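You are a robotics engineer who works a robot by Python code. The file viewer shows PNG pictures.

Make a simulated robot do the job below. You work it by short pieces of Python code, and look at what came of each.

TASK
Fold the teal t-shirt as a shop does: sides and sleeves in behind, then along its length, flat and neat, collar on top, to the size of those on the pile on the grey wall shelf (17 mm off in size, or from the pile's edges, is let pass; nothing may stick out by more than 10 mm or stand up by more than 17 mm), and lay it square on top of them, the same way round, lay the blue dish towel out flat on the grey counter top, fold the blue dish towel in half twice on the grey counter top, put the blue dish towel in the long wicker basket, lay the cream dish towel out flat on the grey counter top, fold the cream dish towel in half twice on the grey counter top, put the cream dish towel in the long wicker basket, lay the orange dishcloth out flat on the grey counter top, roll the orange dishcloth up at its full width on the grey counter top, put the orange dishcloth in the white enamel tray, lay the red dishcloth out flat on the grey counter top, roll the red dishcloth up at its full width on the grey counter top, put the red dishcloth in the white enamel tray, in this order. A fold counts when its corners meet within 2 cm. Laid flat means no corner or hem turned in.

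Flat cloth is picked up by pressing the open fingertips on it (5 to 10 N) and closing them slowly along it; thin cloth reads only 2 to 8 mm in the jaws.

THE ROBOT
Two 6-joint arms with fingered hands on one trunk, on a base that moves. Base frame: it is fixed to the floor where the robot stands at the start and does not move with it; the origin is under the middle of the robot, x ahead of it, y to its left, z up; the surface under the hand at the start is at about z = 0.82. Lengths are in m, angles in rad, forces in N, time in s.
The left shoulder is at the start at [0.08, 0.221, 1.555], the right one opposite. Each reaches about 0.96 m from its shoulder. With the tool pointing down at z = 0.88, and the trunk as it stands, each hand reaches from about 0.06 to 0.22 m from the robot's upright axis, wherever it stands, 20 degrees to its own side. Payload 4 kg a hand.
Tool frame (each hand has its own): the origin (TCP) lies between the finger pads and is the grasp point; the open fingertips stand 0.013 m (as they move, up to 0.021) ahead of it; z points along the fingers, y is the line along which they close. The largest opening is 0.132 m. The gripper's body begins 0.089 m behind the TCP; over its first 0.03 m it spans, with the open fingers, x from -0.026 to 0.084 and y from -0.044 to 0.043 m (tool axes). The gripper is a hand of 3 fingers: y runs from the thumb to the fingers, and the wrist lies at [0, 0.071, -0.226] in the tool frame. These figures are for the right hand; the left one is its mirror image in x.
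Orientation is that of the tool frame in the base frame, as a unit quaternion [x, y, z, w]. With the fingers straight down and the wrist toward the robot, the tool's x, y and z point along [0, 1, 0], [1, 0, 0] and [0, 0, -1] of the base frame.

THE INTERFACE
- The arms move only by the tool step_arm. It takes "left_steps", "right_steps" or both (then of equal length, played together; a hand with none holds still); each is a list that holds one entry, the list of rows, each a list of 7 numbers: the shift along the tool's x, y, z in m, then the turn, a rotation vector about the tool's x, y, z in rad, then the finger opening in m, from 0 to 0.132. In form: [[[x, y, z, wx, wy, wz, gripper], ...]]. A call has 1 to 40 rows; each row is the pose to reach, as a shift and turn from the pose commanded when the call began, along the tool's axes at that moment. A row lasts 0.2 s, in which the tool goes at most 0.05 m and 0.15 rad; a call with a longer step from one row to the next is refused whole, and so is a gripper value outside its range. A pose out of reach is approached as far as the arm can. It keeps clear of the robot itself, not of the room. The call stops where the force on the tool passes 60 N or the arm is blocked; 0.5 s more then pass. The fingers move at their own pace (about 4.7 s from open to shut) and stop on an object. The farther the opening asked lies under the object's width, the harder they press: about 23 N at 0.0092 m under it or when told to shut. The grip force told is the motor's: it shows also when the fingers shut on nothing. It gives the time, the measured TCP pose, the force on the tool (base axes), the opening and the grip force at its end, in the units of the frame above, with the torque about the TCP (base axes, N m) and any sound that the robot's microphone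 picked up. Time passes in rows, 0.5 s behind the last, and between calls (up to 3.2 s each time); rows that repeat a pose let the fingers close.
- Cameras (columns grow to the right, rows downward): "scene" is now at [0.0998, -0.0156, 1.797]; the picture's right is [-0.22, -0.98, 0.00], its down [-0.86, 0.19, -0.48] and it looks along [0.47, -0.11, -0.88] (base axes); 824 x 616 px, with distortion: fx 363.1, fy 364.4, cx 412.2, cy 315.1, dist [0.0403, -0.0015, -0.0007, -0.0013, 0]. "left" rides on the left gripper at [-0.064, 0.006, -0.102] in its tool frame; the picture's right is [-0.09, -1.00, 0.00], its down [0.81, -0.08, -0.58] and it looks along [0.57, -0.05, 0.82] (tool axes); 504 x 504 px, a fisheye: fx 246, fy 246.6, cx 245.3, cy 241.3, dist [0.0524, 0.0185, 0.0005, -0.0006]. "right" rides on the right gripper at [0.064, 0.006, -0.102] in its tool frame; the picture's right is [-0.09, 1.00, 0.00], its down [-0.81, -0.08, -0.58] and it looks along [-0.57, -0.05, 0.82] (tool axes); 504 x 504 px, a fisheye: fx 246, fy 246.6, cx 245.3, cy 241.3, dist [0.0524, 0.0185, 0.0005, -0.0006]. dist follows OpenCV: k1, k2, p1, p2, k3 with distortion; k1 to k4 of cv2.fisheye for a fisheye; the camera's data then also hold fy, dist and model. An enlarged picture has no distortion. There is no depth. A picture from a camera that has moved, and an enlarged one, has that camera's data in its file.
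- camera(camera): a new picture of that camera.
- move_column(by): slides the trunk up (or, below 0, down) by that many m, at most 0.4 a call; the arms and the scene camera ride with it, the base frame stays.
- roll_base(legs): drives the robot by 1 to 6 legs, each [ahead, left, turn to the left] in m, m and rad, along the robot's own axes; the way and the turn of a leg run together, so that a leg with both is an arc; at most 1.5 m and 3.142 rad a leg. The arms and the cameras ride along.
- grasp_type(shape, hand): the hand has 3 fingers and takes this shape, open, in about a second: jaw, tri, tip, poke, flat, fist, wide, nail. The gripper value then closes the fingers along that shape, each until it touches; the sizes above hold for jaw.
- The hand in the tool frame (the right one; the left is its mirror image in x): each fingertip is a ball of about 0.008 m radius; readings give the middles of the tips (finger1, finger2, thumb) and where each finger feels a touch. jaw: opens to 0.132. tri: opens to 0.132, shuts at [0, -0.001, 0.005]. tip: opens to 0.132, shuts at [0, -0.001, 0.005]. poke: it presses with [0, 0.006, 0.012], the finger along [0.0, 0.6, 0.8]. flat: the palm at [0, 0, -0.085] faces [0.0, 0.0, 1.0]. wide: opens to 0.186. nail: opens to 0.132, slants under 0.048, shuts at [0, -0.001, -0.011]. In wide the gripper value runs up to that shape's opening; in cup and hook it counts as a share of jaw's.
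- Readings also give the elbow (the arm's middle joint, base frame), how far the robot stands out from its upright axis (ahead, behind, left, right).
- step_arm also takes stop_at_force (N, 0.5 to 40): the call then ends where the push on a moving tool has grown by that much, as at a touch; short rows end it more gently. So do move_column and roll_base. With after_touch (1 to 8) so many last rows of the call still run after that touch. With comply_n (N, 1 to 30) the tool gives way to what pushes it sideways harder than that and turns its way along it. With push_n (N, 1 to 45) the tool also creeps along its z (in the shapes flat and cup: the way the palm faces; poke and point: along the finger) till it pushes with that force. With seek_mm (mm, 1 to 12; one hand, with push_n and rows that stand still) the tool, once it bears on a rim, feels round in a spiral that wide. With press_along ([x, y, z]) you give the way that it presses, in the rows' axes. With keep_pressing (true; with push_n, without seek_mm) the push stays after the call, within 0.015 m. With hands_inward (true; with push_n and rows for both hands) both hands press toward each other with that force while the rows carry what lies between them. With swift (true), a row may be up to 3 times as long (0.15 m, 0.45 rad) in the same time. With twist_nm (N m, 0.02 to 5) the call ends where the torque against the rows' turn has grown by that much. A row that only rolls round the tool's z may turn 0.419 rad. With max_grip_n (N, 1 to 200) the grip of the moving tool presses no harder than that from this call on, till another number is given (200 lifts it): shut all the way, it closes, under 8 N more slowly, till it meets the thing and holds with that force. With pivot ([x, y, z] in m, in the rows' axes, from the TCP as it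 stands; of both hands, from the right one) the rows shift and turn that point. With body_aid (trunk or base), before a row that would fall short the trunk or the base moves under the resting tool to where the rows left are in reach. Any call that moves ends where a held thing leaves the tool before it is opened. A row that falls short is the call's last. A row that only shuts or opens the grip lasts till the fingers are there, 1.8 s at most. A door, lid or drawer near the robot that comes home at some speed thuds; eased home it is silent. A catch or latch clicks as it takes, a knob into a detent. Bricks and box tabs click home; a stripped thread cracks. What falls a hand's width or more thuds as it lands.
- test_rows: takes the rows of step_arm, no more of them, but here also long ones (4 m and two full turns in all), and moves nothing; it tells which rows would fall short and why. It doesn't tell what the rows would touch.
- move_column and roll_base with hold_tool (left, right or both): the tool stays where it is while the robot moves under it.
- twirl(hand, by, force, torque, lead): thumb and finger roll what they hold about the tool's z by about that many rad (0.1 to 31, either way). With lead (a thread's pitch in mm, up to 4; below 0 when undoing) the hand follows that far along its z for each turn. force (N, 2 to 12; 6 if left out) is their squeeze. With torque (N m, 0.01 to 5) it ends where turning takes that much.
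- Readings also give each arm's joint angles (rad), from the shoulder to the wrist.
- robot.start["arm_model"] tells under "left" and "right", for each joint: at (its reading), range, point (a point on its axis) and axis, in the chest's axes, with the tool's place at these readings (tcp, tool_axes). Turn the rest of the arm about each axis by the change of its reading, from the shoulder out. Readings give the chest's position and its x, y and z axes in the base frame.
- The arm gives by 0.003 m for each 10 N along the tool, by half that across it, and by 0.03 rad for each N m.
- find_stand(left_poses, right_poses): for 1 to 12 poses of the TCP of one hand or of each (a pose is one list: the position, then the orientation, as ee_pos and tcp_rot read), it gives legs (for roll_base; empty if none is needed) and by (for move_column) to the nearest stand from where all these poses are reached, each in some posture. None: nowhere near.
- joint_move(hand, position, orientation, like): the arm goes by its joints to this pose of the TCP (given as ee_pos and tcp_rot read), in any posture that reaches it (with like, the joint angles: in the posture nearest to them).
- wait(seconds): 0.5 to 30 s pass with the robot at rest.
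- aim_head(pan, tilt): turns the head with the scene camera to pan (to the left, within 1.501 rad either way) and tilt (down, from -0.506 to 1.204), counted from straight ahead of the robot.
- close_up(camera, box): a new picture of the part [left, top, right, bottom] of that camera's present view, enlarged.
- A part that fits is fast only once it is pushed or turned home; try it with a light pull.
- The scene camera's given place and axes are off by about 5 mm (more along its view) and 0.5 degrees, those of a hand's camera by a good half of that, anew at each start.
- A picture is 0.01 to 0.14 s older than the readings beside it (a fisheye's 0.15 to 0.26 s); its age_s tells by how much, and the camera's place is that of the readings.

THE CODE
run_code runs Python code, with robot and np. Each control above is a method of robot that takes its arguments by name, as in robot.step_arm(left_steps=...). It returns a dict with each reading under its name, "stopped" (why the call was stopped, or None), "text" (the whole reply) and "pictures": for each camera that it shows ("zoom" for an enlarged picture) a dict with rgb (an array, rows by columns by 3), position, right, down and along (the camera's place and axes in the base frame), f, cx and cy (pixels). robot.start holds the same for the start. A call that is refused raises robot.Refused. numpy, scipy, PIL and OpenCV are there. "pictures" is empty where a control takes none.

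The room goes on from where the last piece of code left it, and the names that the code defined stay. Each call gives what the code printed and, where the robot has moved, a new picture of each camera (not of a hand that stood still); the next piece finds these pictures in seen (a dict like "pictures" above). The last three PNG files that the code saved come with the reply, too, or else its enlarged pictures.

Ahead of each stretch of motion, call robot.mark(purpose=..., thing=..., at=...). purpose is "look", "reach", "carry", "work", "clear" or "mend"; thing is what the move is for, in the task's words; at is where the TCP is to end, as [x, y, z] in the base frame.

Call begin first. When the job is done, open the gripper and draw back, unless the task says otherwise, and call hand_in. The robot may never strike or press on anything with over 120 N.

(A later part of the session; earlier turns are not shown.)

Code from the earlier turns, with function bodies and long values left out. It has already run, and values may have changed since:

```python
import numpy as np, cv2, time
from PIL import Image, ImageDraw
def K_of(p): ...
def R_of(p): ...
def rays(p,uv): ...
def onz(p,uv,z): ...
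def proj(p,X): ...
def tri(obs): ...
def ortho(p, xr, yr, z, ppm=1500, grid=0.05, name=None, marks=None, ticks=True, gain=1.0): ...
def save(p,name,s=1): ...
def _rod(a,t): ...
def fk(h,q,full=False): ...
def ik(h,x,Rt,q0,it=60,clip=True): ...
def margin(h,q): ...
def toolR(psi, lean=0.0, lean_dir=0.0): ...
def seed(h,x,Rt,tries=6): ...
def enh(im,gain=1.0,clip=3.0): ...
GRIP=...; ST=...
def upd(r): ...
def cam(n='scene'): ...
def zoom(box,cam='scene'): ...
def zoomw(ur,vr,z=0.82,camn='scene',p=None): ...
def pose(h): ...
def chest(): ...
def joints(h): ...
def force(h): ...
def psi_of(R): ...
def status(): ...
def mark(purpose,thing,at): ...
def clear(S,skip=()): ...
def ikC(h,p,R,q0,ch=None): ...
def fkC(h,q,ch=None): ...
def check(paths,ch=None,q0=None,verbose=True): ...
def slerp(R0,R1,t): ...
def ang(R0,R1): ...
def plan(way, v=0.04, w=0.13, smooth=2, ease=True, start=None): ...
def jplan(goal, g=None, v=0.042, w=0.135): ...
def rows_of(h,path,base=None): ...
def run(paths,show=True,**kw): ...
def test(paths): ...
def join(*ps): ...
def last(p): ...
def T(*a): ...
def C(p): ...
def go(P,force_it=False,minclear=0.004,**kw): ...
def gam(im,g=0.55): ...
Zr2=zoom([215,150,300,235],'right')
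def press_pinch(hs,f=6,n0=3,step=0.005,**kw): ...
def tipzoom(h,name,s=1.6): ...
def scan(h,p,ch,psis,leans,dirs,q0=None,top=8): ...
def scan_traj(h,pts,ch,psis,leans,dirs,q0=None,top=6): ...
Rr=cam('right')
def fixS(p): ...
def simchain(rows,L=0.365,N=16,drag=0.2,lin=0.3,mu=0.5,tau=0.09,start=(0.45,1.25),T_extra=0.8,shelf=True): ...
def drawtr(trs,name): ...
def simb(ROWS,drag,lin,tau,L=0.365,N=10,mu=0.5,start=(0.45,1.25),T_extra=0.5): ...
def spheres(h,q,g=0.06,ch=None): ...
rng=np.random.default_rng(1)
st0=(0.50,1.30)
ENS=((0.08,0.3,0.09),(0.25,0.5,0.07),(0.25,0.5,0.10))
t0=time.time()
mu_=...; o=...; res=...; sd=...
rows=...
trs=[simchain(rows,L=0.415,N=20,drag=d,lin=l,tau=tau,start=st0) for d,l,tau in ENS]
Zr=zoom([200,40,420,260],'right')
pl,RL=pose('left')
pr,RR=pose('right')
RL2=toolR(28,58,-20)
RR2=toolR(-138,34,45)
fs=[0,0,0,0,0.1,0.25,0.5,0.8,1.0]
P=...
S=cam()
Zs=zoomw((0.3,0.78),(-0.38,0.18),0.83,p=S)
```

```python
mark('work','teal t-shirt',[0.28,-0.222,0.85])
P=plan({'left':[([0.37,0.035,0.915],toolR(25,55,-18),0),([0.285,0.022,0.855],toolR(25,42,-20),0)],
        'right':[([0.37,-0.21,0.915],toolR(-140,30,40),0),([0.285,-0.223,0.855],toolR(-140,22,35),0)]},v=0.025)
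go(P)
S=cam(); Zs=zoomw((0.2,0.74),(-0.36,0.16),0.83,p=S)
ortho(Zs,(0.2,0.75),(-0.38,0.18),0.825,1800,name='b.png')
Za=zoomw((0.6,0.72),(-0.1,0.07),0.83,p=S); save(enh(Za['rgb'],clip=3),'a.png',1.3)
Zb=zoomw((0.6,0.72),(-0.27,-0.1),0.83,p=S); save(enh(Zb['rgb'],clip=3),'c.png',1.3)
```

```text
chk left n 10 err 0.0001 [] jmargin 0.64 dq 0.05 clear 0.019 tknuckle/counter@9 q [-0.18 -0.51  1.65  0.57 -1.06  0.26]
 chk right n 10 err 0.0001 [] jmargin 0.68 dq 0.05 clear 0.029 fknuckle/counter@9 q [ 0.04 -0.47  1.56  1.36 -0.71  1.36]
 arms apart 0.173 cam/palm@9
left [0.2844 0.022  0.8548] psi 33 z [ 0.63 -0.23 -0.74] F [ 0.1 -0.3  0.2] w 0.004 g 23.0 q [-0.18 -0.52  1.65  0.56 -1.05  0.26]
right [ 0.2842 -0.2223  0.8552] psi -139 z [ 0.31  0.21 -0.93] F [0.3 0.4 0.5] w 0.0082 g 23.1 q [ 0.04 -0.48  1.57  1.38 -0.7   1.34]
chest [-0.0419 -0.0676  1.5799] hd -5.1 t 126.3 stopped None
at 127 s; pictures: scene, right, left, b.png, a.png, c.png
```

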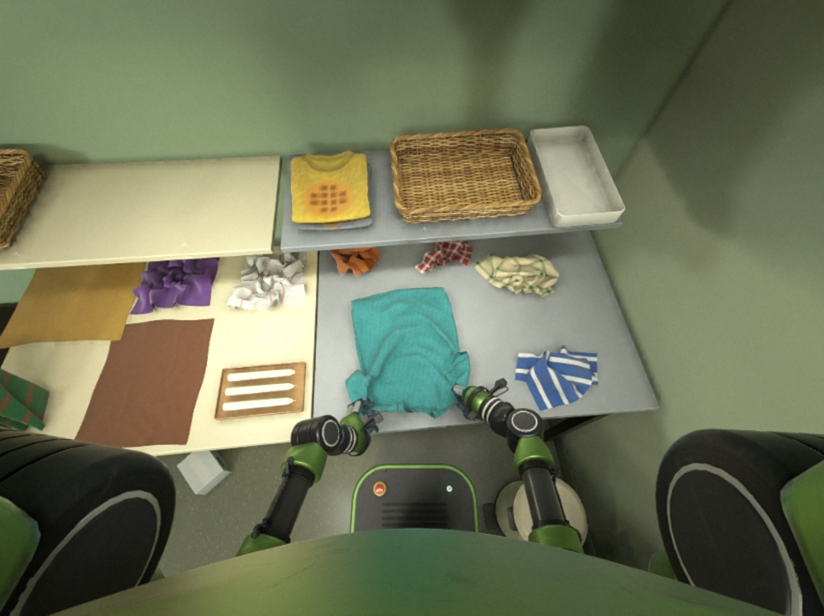

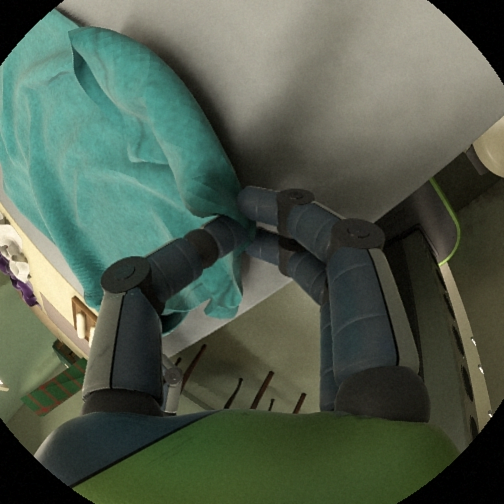

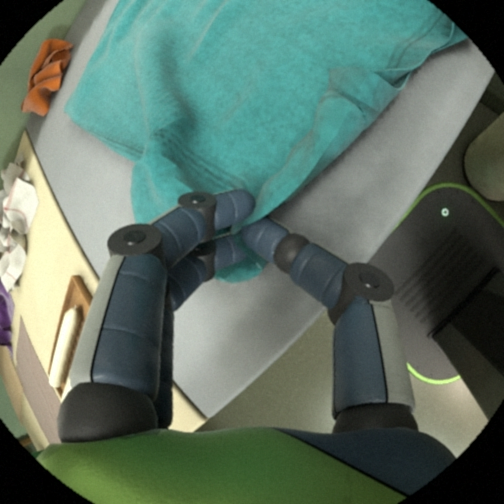

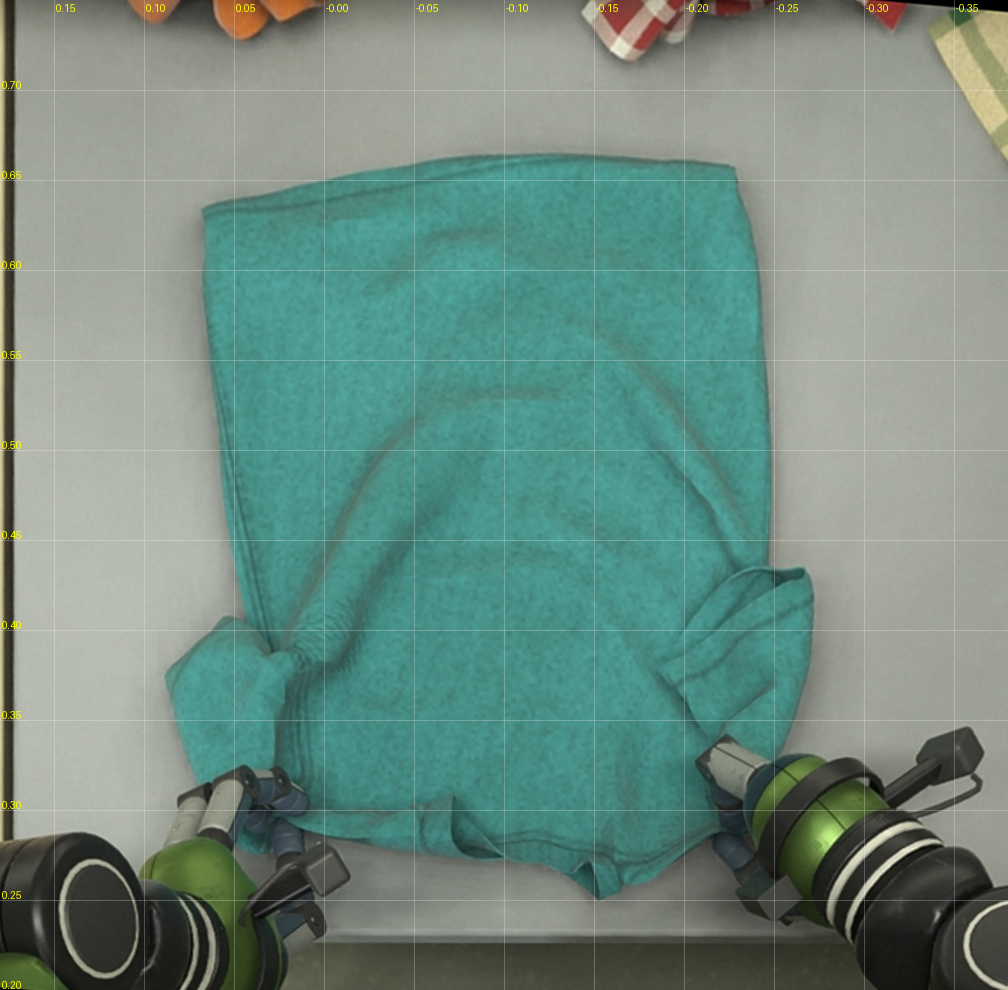

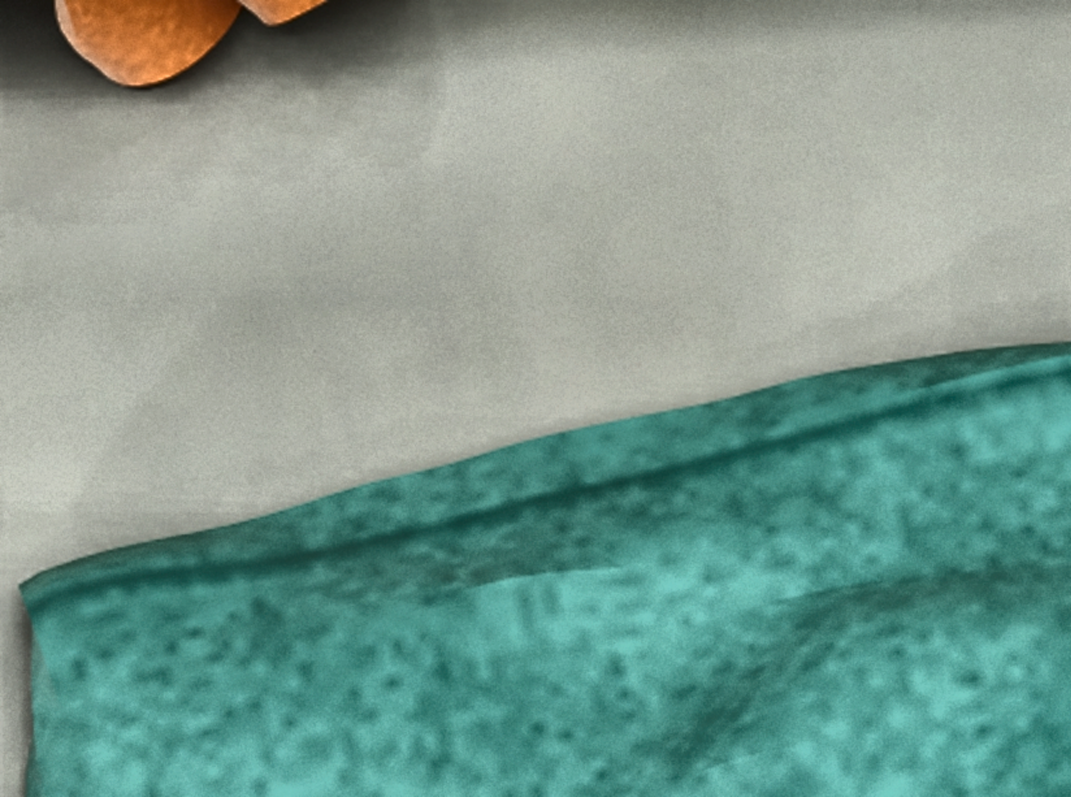

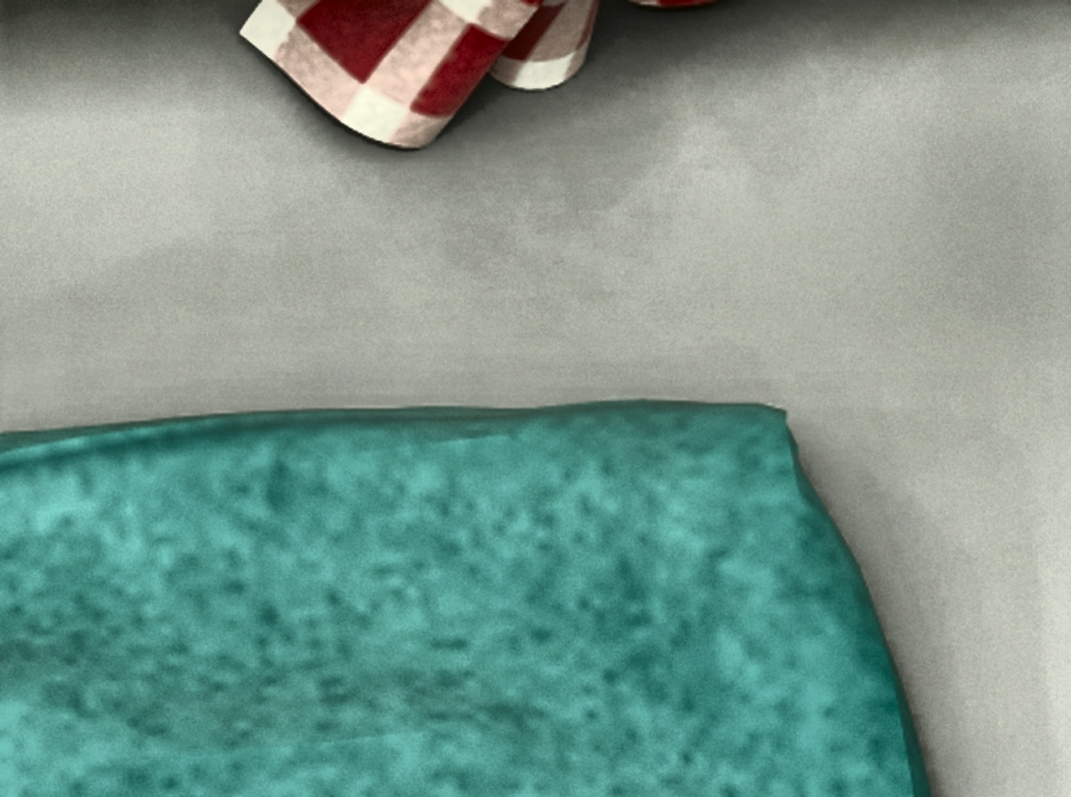

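```python
RLr=toolR(25,36,-20); RRr=toolR(-140,18,35)
pl=np.array([0.255,0.026,0.847]); pr=np.array([0.26,-0.226,0.845])
P=plan({'left':[(pl,RLr,0)],'right':[(pr,RRr,0)]},v=0.012)
go(P,show=False)
mark('clear','teal t-shirt',[0.25,-0.30,0.94])
pl,RLr=pose('left'); pr,RRr=pose('right')
P=join({'left':[(pl,RLr,g) for g in (0.012,0.022,0.028)],'right':[(pr,RRr,g) for g in (0.012,0.022,0.028)]},
  plan({'left':[(pl+[-0.028,0.008,0.012],RLr,0.03),([0.25,0.07,0.93],toolR(60,15,-40),0.034),([0.30,0.13,0.94],toolR(90),0.034)],
        'right':[(pr+[-0.022,-0.014,0.015],RRr,0.03),([0.26,-0.29,0.93],toolR(-130,5,35),0.034),([0.32,-0.33,0.94],toolR(-115),0.034)]},v=[0.015,0.04,0.04],start={'left':(pl,RLr,0.028),'right':(pr,RRr,0.028)}))
r=robot.test_rows(**{h+'_steps':[rows_of(h,Q)] for h,Q in P.items()}); print(r['text'][:300])
if 'every row is in reach' in r['text']:
    go(P)
    r=upd(robot.move_column(by=-0.0)) if False else None
    S=cam(); Zs=zoomw((0.2,0.7),(-0.36,0.16),0.83,p=S)
    ortho(Zs,(0.18,0.7),(-0.38,0.18),0.825,1800,name='b.png')
```

```text
chk left n 5 err 0.0000 [] jmargin 0.62 dq 0.03 clear 0.018 tknuckle/counter@1 q [-0.22 -0.53  1.66  0.53 -1.13  0.36]
 chk right n 5 err 0.0001 [] jmargin 0.65 dq 0.03 clear 0.024 fknuckle/counter@4 q [ 0.02 -0.5   1.58  1.27 -0.68  1.43]
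 arms apart 0.171 cam/palm@3
every row is in reach
left fingertips at the last pose, as now bent (base frame): [[0.258, 0.222, 0.936], [0.236, 0.214, 0.936], [0.25, 0.207, 0.94]]
right fingertips at the last pose, as now bent (base frame): [[0.414, -0.23, 0.936], [0.39, -0.228, 0.936], [0.403, -0.218, 0.939]]
 chk left n 18 err 0.0001 [] jmargin 0.29 dq 0.12 clear 0.025 tknuckle/counter@0 q [ 0.31 -0.34  1.88  0.68 -1.69  1.38]
 chk right n 18 err 0.0001 [] jmargin 0.50 dq 0.09 clear 0.022 fknuckle/counter@2 q [ 0.26 -0.23  1.79  0.7  -1.51  1.63]
 arms apart 0.171 cam/palm@0
left [0.2999 0.1298 0.9399] psi 90 z [ 0.  0. -1.] F [-0.5 -0.8 -0.1] w 0.0322 g 0.1 q [ 0.32 -0.35  1.89  0.68 -1.69  1.38]
right [ 0.3211 -0.3302  0.9389] psi -115 z [-0.  0. -1.] F [ 0.2  0.4 -0.2] w 0.033 g 0.1 q [ 0.26 -0.24  1.8   0.7  -1.51  1.63]
chest [-0.0408 -0.0678  1.5799] hd -5.1 t 133.8 stopped None
at 134 s; pictures: scene, right, left, b.png
```

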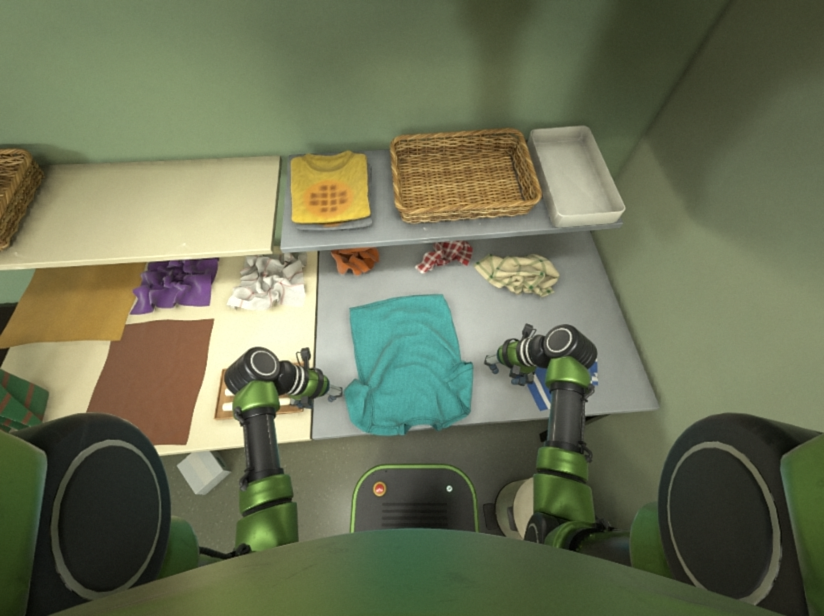

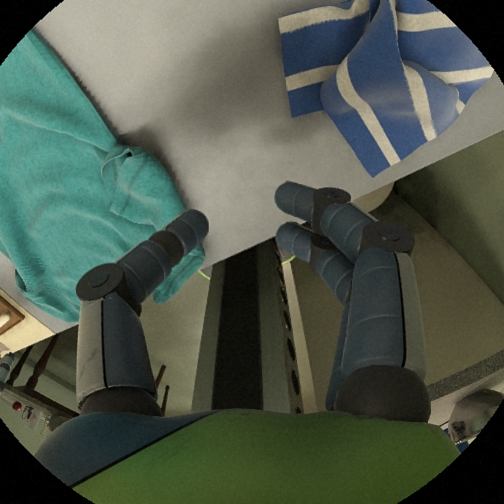

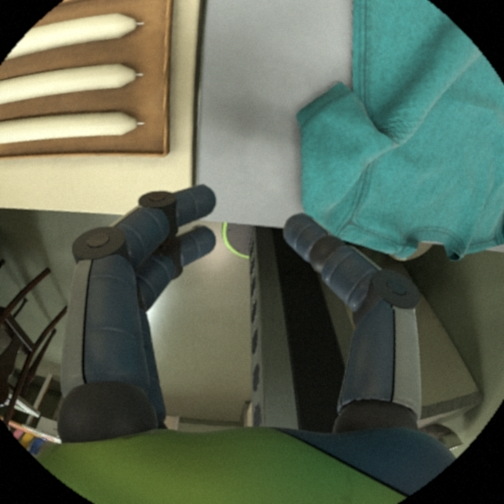

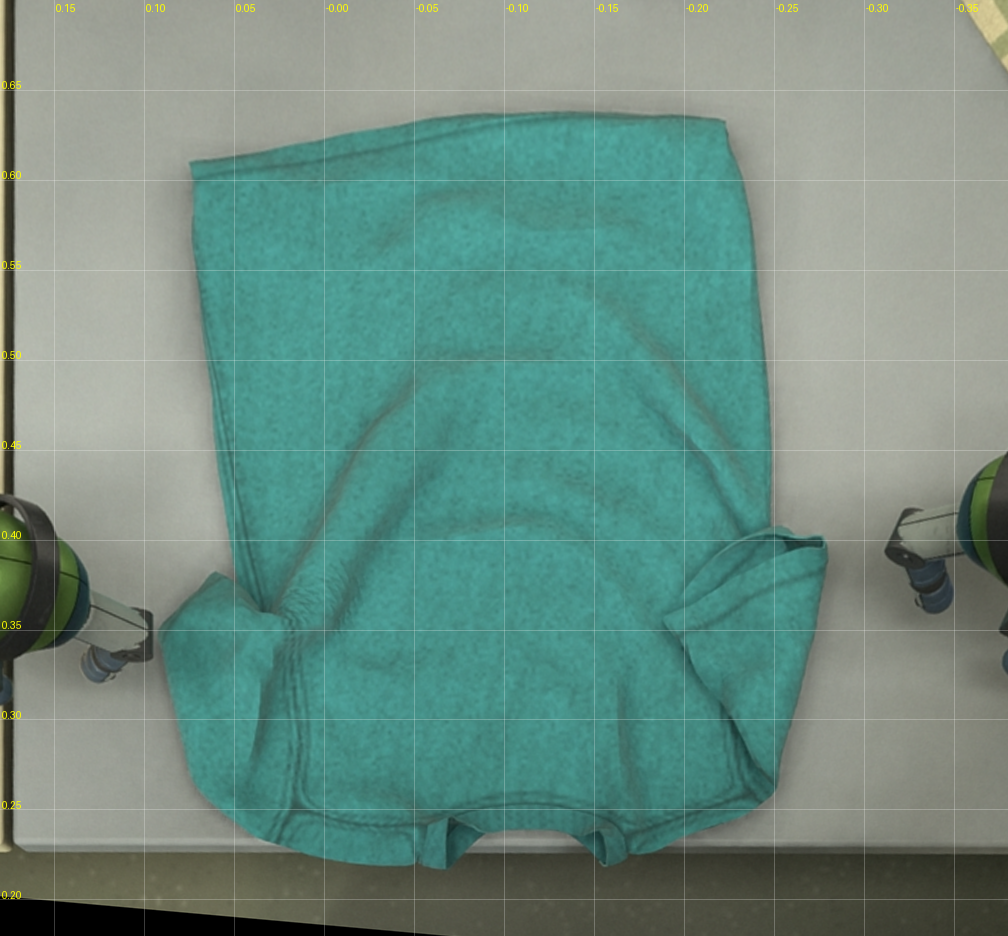

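```python
Zl=zoom([270,60,470,260],'left'); save(enh(Zl['rgb'],clip=2),'a.png',1.8)
Zr=zoom([60,110,230,280],'right'); save(enh(Zr['rgb'],clip=2),'b.png',1.8)
Za=zoomw((0.21,0.43),(-0.3,0.12),0.83,p=S); save(enh(Za['rgb'],clip=2),'c.png',1.5)
```

```text
at 134 s; pictures: a.png, b.png, c.png
```

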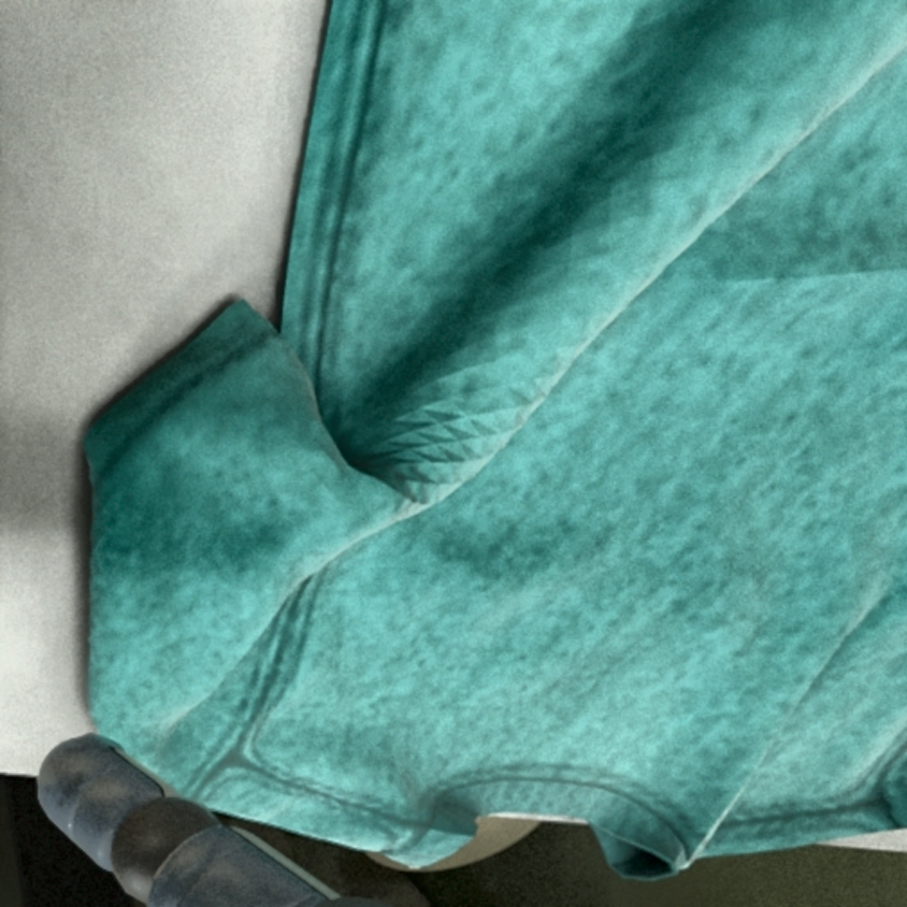

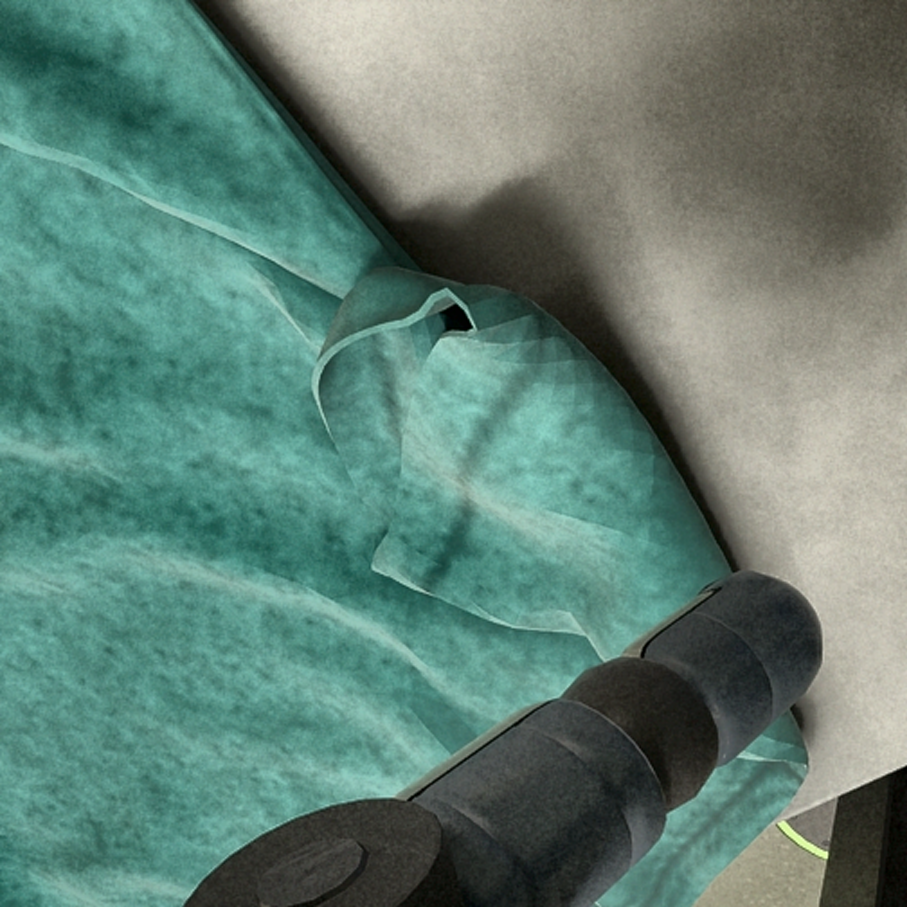

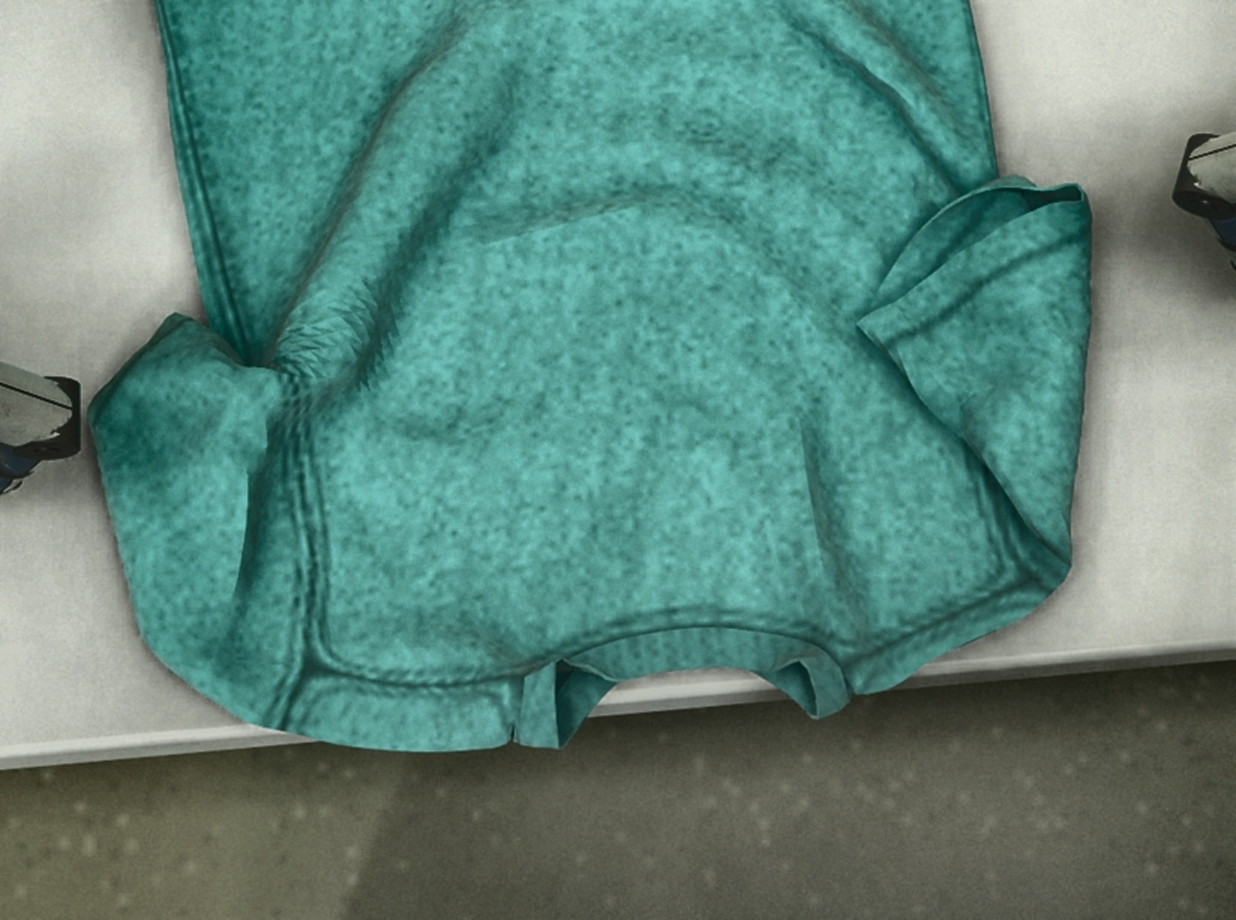

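```python
print('corner',T((Za,(858,320),1.5),(Zr,(372,568),1.8)),'loop',T((Za,(1083,187),1.5),(Zr,(447,292),1.8)))
print('left cuff',T((Za,(175,314),1.5),(Zl,(241,299),1.8)),T((Za,(89,412),1.5),(Zl,(85,437),1.8)),'seam',T((Za,(312,665),1.5),(Zl,(243,760),1.8)))
from scipy import ndimage as ndi
import matplotlib; matplotlib.use('Agg'); import matplotlib.pyplot as plt
def hp(im,s1=1.0,s2=6):
    g=np.log(im[...,1].astype(np.float32)+8); return cv2.GaussianBlur(g,(0,0),s1)-cv2.GaussianBlur(g,(0,0),s2)
def sweep(pa,pb,ur,vr,zs,ppm=1200,win=7,shift=(0,0)):
    # height in the frame of a top view
    best=[]; 
    for z in zs:
        A=hp(ortho(pa,ur,vr,z,ppm)); B=hp(ortho(pb,(ur[0]+shift[0],ur[1]+shift[0]),(vr[0]+shift[1],vr[1]+shift[1]),z,ppm))
        H=min(A.shape[0],B.shape[0]); W=min(A.shape[1],B.shape[1]); A=A[:H,:W]; B=B[:H,:W]
        G=lambda x:cv2.GaussianBlur(x,(0,0),win)
        best.append(G(A*B)/np.sqrt(G(A*A)*G(B*B)+1e-9))
    Cc=np.array(best); k=Cc.argmax(0); return np.array(zs)[k],Cc.max(0)
def heightmap(pa,pb,ur,vr,zs,name,base=0.82,thr=0.45,ppm=1200,vmax=None):
    d=np.array(pb['position'])-np.array([np.mean(ur),np.mean(vr),zs[0]]); d2=np.array(pa['position'])-np.array([np.mean(ur),np.mean(vr),zs[0]])
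    e=d[:2]/d[2]-d2[:2]/d2[2]; e/=np.linalg.norm(e); nrm=np.array([-e[1],e[0]])
    sc=[(sweep(pa,pb,ur,vr,zs[::2],ppm//2,4,tuple(nrm*s))[1].mean(),s) for s in np.arange(-0.006,0.0061,0.001)]
    s=max(sc)[1]; Z,Cc=sweep(pa,pb,ur,vr,zs,ppm,7,tuple(nrm*s))
    fig,ax=plt.subplots(1,2,figsize=(14,7)); ex=[vr[1],vr[0],ur[0],ur[1]]
    ax[0].imshow(ortho(pa,ur,vr,float(np.median(Z[Cc>thr])) if (Cc>thr).any() else zs[0],ppm),extent=ex); im=ax[1].imshow(np.where(Cc>thr,(Z-base)*1000,np.nan),extent=ex,cmap='turbo',vmin=0,vmax=vmax or (zs[-1]-base)*1000); plt.colorbar(im); plt.tight_layout(); plt.savefig(name,dpi=80); plt.close()
    print('shift',s); return Z,Cc
t0=time.time()
Rr=cam('right'); Zr2=zoomw((0.24,0.46),(-0.3,-0.1),0.83,'right',Rr); Za2=zoomw((0.24,0.46),(-0.3,-0.1),0.83,p=S)
_=heightmap(Za2,Zr2,(0.24,0.46),(-0.3,-0.1),np.arange(0.816,0.875,0.001),'a.png'); print(time.time()-t0)
```

```text
corner (array([ 0.3543, -0.1879,  0.8333]), array([0.0002, 0.0002])) loop (array([ 0.3858, -0.2699,  0.8686]), array([0.0006, 0.0006]))
left cuff (array([0.3802, 0.0591, 0.8297]), array([0.0003, 0.0003])) (array([0.3467, 0.0908, 0.8281]), array([0., 0.])) seam (array([0.251, 0.013, 0.833]), array([0.0014, 0.0014]))
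Traceback (most recent call last):
  File "code54", line 5, in <module>
    import matplotlib; matplotlib.use('Agg'); import matplotlib.pyplot as plt
    ^^^^^^^^^^^^^^^^^
ModuleNotFoundError: No module named 'matplotlib'
at 134 s; pictures: none, as the robot has not moved
```

```python
def hp(im,s1=1.0,s2=6):
    g=np.log(im[...,1].astype(np.float32)+8); return cv2.GaussianBlur(g,(0,0),s1)-cv2.GaussianBlur(g,(0,0),s2)
def sweep(pa,pb,ur,vr,zs,ppm=1200,win=7,shift=(0,0)):
    best=[]
    for z in zs:
        A=hp(ortho(pa,ur,vr,z,ppm),ppm/1200,ppm/200); pb2=dict(pb); pb2['position']=np.array(pb['position'])+[shift[0],shift[1],0]
        B=hp(ortho(pb2,ur,vr,z,ppm),ppm/1200,ppm/200)
        A=np.clip(A,-0.06,0.06); B=np.clip(B,-0.06,0.06)
        G=lambda x:cv2.GaussianBlur(x,(0,0),win)
        best.append(G(A*B)/np.sqrt(G(A*A)*G(B*B)+1e-11))
    Cc=np.array(best); k=Cc.argmax(0); return np.array(zs)[k],Cc.max(0)
def heightmap(pa,pb,ur,vr,zs,name,base=0.82,thr=0.45,ppm=1200,vmax=None,up=2):
    m=np.array([np.mean(ur),np.mean(vr),zs[0]]); d=np.array(pb['position'])-m; d2=np.array(pa['position'])-m
    e=d[:2]/d[2]-d2[:2]/d2[2]; e/=np.linalg.norm(e); nrm=np.array([-e[1],e[0]])
    sc=[(sweep(pa,pb,ur,vr,zs[::2],ppm//2,4,tuple(nrm*s))[1].mean(),s) for s in np.arange(-0.006,0.0061,0.001)]
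    s=max(sc)[1]; Z,Cc=sweep(pa,pb,ur,vr,zs,ppm,7,tuple(nrm*s)); vmax=vmax or (zs[-1]-base)
    col=cv2.applyColorMap((np.clip((Z-base)/vmax,0,1)*255).astype(np.uint8),cv2.COLORMAP_TURBO)[...,::-1].copy(); col[Cc<thr]=128
    zm=float(np.median(Z[Cc>thr])); im=np.concatenate([ortho(pa,ur,vr,zm,ppm),col],1); I=Image.fromarray(cv2.resize(im,None,fx=up,fy=up)); D=ImageDraw.Draw(I); W=col.shape[1]*up
    for i in range(15,Z.shape[0],24):
        for j in range(12,Z.shape[1],24):
            if Cc[i,j]>thr: D.text((W+j*up-5,i*up-5),'%d'%round((Z[i,j]-base)*1000),fill=(0,0,0))
    for x in np.arange(np.ceil(ur[0]/.05)*.05,ur[1],.05): D.text((1,(ur[1]-x)*ppm*up-5),'-%.2f'%x,fill=(255,255,0))
    for y in np.arange(np.ceil(vr[0]/.05)*.05,vr[1],.05): D.text(((vr[1]-y)*ppm*up,1),'|%.2f'%y,fill=(255,255,0))
    I.save(name); print('shift %.3f median z %.3f'%(s,zm)); return Z,Cc
t0=time.time()
Rr=cam('right'); Zr2=zoomw((0.26,0.46),(-0.29,-0.12),0.83,'right',Rr); Za2=zoomw((0.24,0.46),(-0.3,-0.1),0.83,p=S)
_=heightmap(Za2,Zr2,(0.24,0.46),(-0.3,-0.1),np.arange(0.816,0.875,0.001),'a.png'); print(time.time()-t0)
Lc=cam('left'); Zl2=zoomw((0.24,0.44),(-0.1,0.1),0.83,'left',Lc); Za3=zoomw((0.22,0.46),(-0.1,0.11),0.83,p=S)
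_=heightmap(Za3,Zl2,(0.22,0.46),(-0.1,0.11),np.arange(0.816,0.875,0.001),'b.png'); print(time.time()-t0)
```

```text
shift 0.001 median z 0.830
2.514162302017212
shift 0.000 median z 0.830
5.6156532764434814
at 134 s; pictures: a.png, b.png
```

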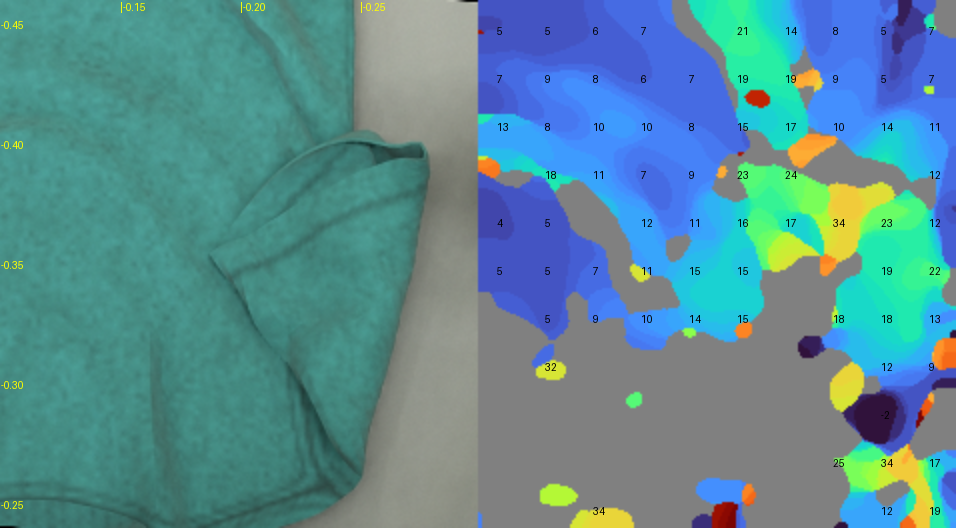

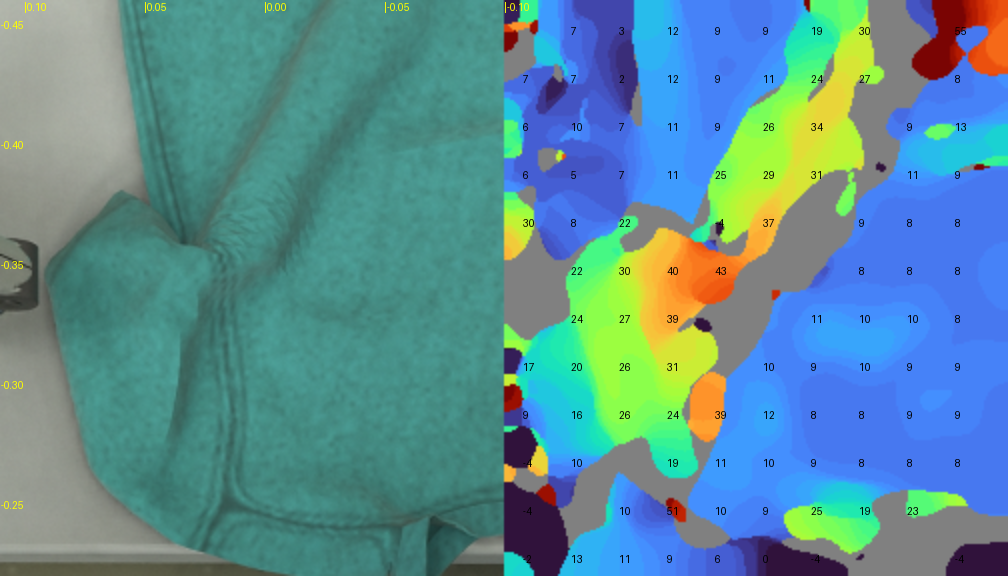

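```python
def tips(p,R,g,h='right'):
    y=g/2+0.008; return [np.array(p)+R@np.array(t) for t in ([0.012,y,0.005],[-0.012,y,0.005],[0,-y-0.001,0.004])]
RRg=toolR(-105,12,-105); pr=np.array([0.351,-0.199,0.8435]); print(tips(pr,RRg,0.03))
RLg=toolR(50); pl=np.array([0.364,0.064,0.839]); print(tips(pl,RLg,0.03))
mark('reach','teal t-shirt sleeves',pr)
P=plan({'left':[(pl+[0,0.005,0.04],RLg,0.03),(pl,RLg,0.03)],'right':[(pr+[0,-0.005,0.05],RRg,0.03),(pr,RRg,0.03)]},v=[0.04,0.02]); go(P,show=False)
tipzoom('right','a.png')
p,R=pose('right'); y=R[:,1]
P={'right':[(p-y*0.015*min(1,(i+1)/6)+[0,0,0.003*min(1,(i+1)/6)],R,max(0,0.03-0.005*(i+1))) for i in range(8)]}; run(P,show=False)
press_pinch(['left'],f=5)
tipzoom('right','b.png'); tipzoom('left','c.png')
```

```text
[array([ 0.3565, -0.2248,  0.8434]), array([ 0.3333, -0.2186,  0.8434]), array([ 0.3569, -0.1771,  0.8346])]
[array([0.3696, 0.0893, 0.834 ]), array([0.388 , 0.0739, 0.834 ]), array([0.3486, 0.0456, 0.835 ])]
 chk left n 10 err 0.0001 [] jmargin 0.21 dq 0.09 clear 0.035 tknuckle/counter@9 q [ 0.01  0.01  1.25  0.55 -1.69  0.9 ]
 chk right n 10 err 0.0001 [] jmargin 0.52 dq 0.11 clear 0.027 tknuckle/counter@9 q [-0.31 -0.06  1.37  0.48 -1.12  1.88]
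 arms apart 0.137 tknuckle/tknuckle@9
left [0.364  0.0643 0.8324] psi 50 z [ 0.  0. -1.] F [-0.7 -1.2  5.2] w 0.0062 g 23.1 q [ 0.01  0.    1.24  0.55 -1.67  0.88]
right [ 0.3532 -0.1855  0.8431] psi -105 z [-0.06 -0.2  -0.98] F [-0.2  0.3 -0.6] w 0.0 g 23.3 q [-0.35 -0.05  1.36  0.47 -1.1   1.92]
chest [-0.0403 -0.0678  1.5799] hd -5.1 t 143.4 stopped None
left tips [[-0.0113, 0.0066, 0.003], [0.0119, 0.0076, 0.0033], [0.0002, -0.005, 0.0006]]
at 143 s; pictures: scene, right, left, a.png, b.png, c.png
```

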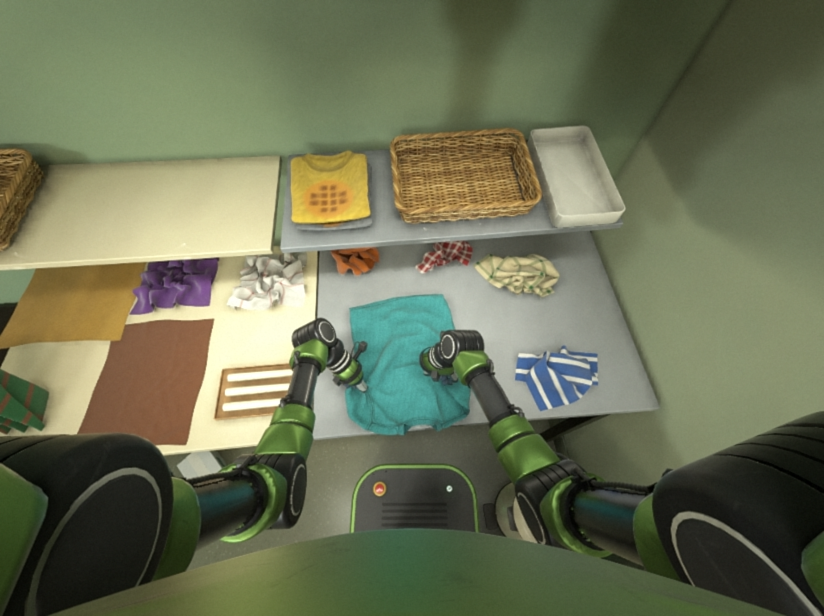

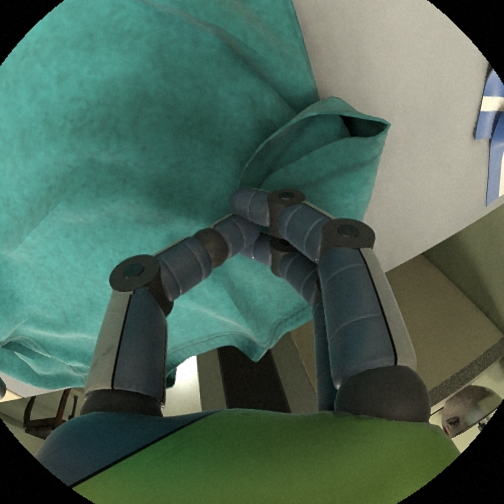

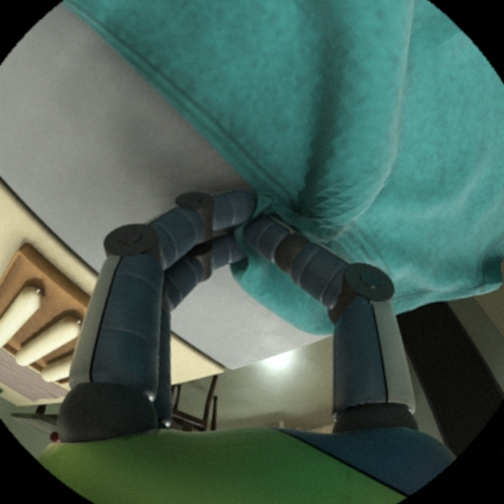

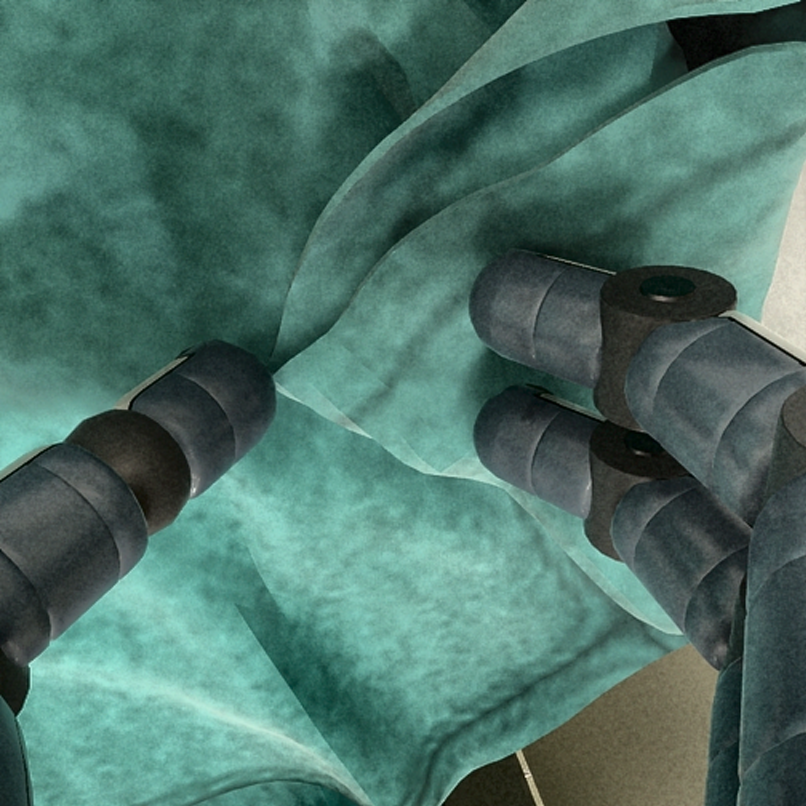

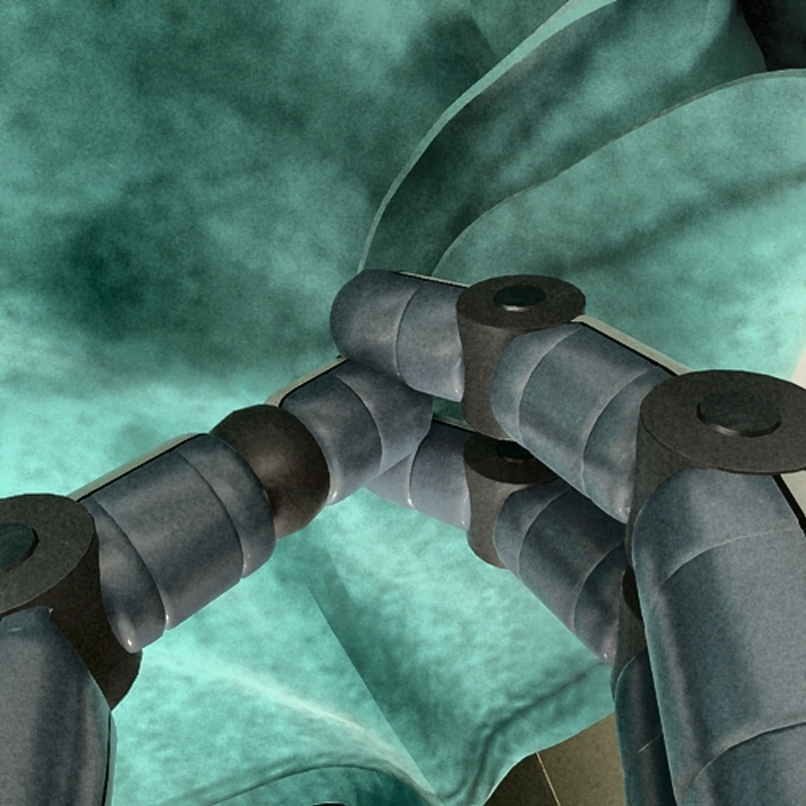

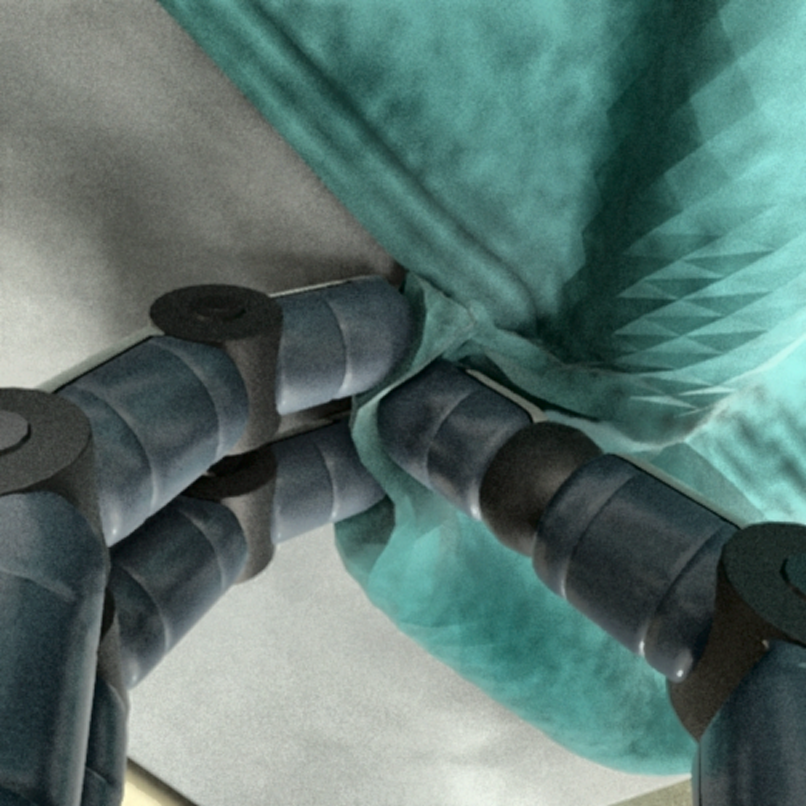

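```python
def press_pinch(hs,f=6,n0=3,step=0.005,shift=None,**kw):
    # shift: {hand: fraction} of the half opening that the TCP moves along tool y (+1: fingers stand still, -1: thumb stands still)
    P={}
    n=max(int(np.ceil(GRIP[h]/step)) for h in hs)
    for h in hs:
        p,R=pose(h); g=GRIP[h]; s=0 if shift is None else shift.get(h,0); y=R[:,1].copy(); y[2]=0; d=y*s*g/2
        P[h]=[(p,R,g)]*n0+[(p+d*(i+1)/n,R,g*(1-(i+1)/n)) for i in range(n)]+[(p+d,R,0)]*2
    r=run(P,push_n=f,**kw)
    for h in hs: print(h,'tips',ST[h+'_fingertips'])
    return r
mark('mend','teal t-shirt sleeve',[0.352,-0.2,0.838])
RRg=toolR(-103); p,R=pose('right')
P=plan({'right':[([0.353,-0.19,0.853],slerp(R,RRg,0.4),0.016),([0.353,-0.2,0.852],RRg,0.03),([0.353,-0.2,0.843],RRg,0.03)]},v=0.005,smooth=1); go(P,show=False)
press_pinch(['right'],f=5,shift={'right':-0.8})
tipzoom('right','a.png')
```

```text
chk right n 7 err 0.0001 [] jmargin 0.84 dq 0.09 clear 0.031 tknuckle/counter@0 q [-0.17 -0.09  1.37  0.74 -1.15  1.61]
 arms apart 0.132 cam/palm@0
left [0.3639 0.0642 0.8324] psi 50 z [ 0.  0. -1.] F [-0.4 -1.1  4.5] w 0.0062 g 22.7 q [ 0.01  0.    1.24  0.55 -1.67  0.88]
right [ 0.3557 -0.1889  0.8347] psi -103 z [ 0.   -0.01 -1.  ] F [ 0.5 -1.2  6.1] w 0.0099 g 22.6 q [-0.21 -0.08  1.33  0.73 -1.1   1.63]
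chest [-0.0409 -0.068   1.58  ] hd -5.1 t 148.0 stopped None
right tips [[0.0117, 0.0058, 0.0018], [-0.012, 0.0076, 0.0032], [0.0001, -0.0053, -0.001]]
at 148 s; pictures: scene, right, a.png
```

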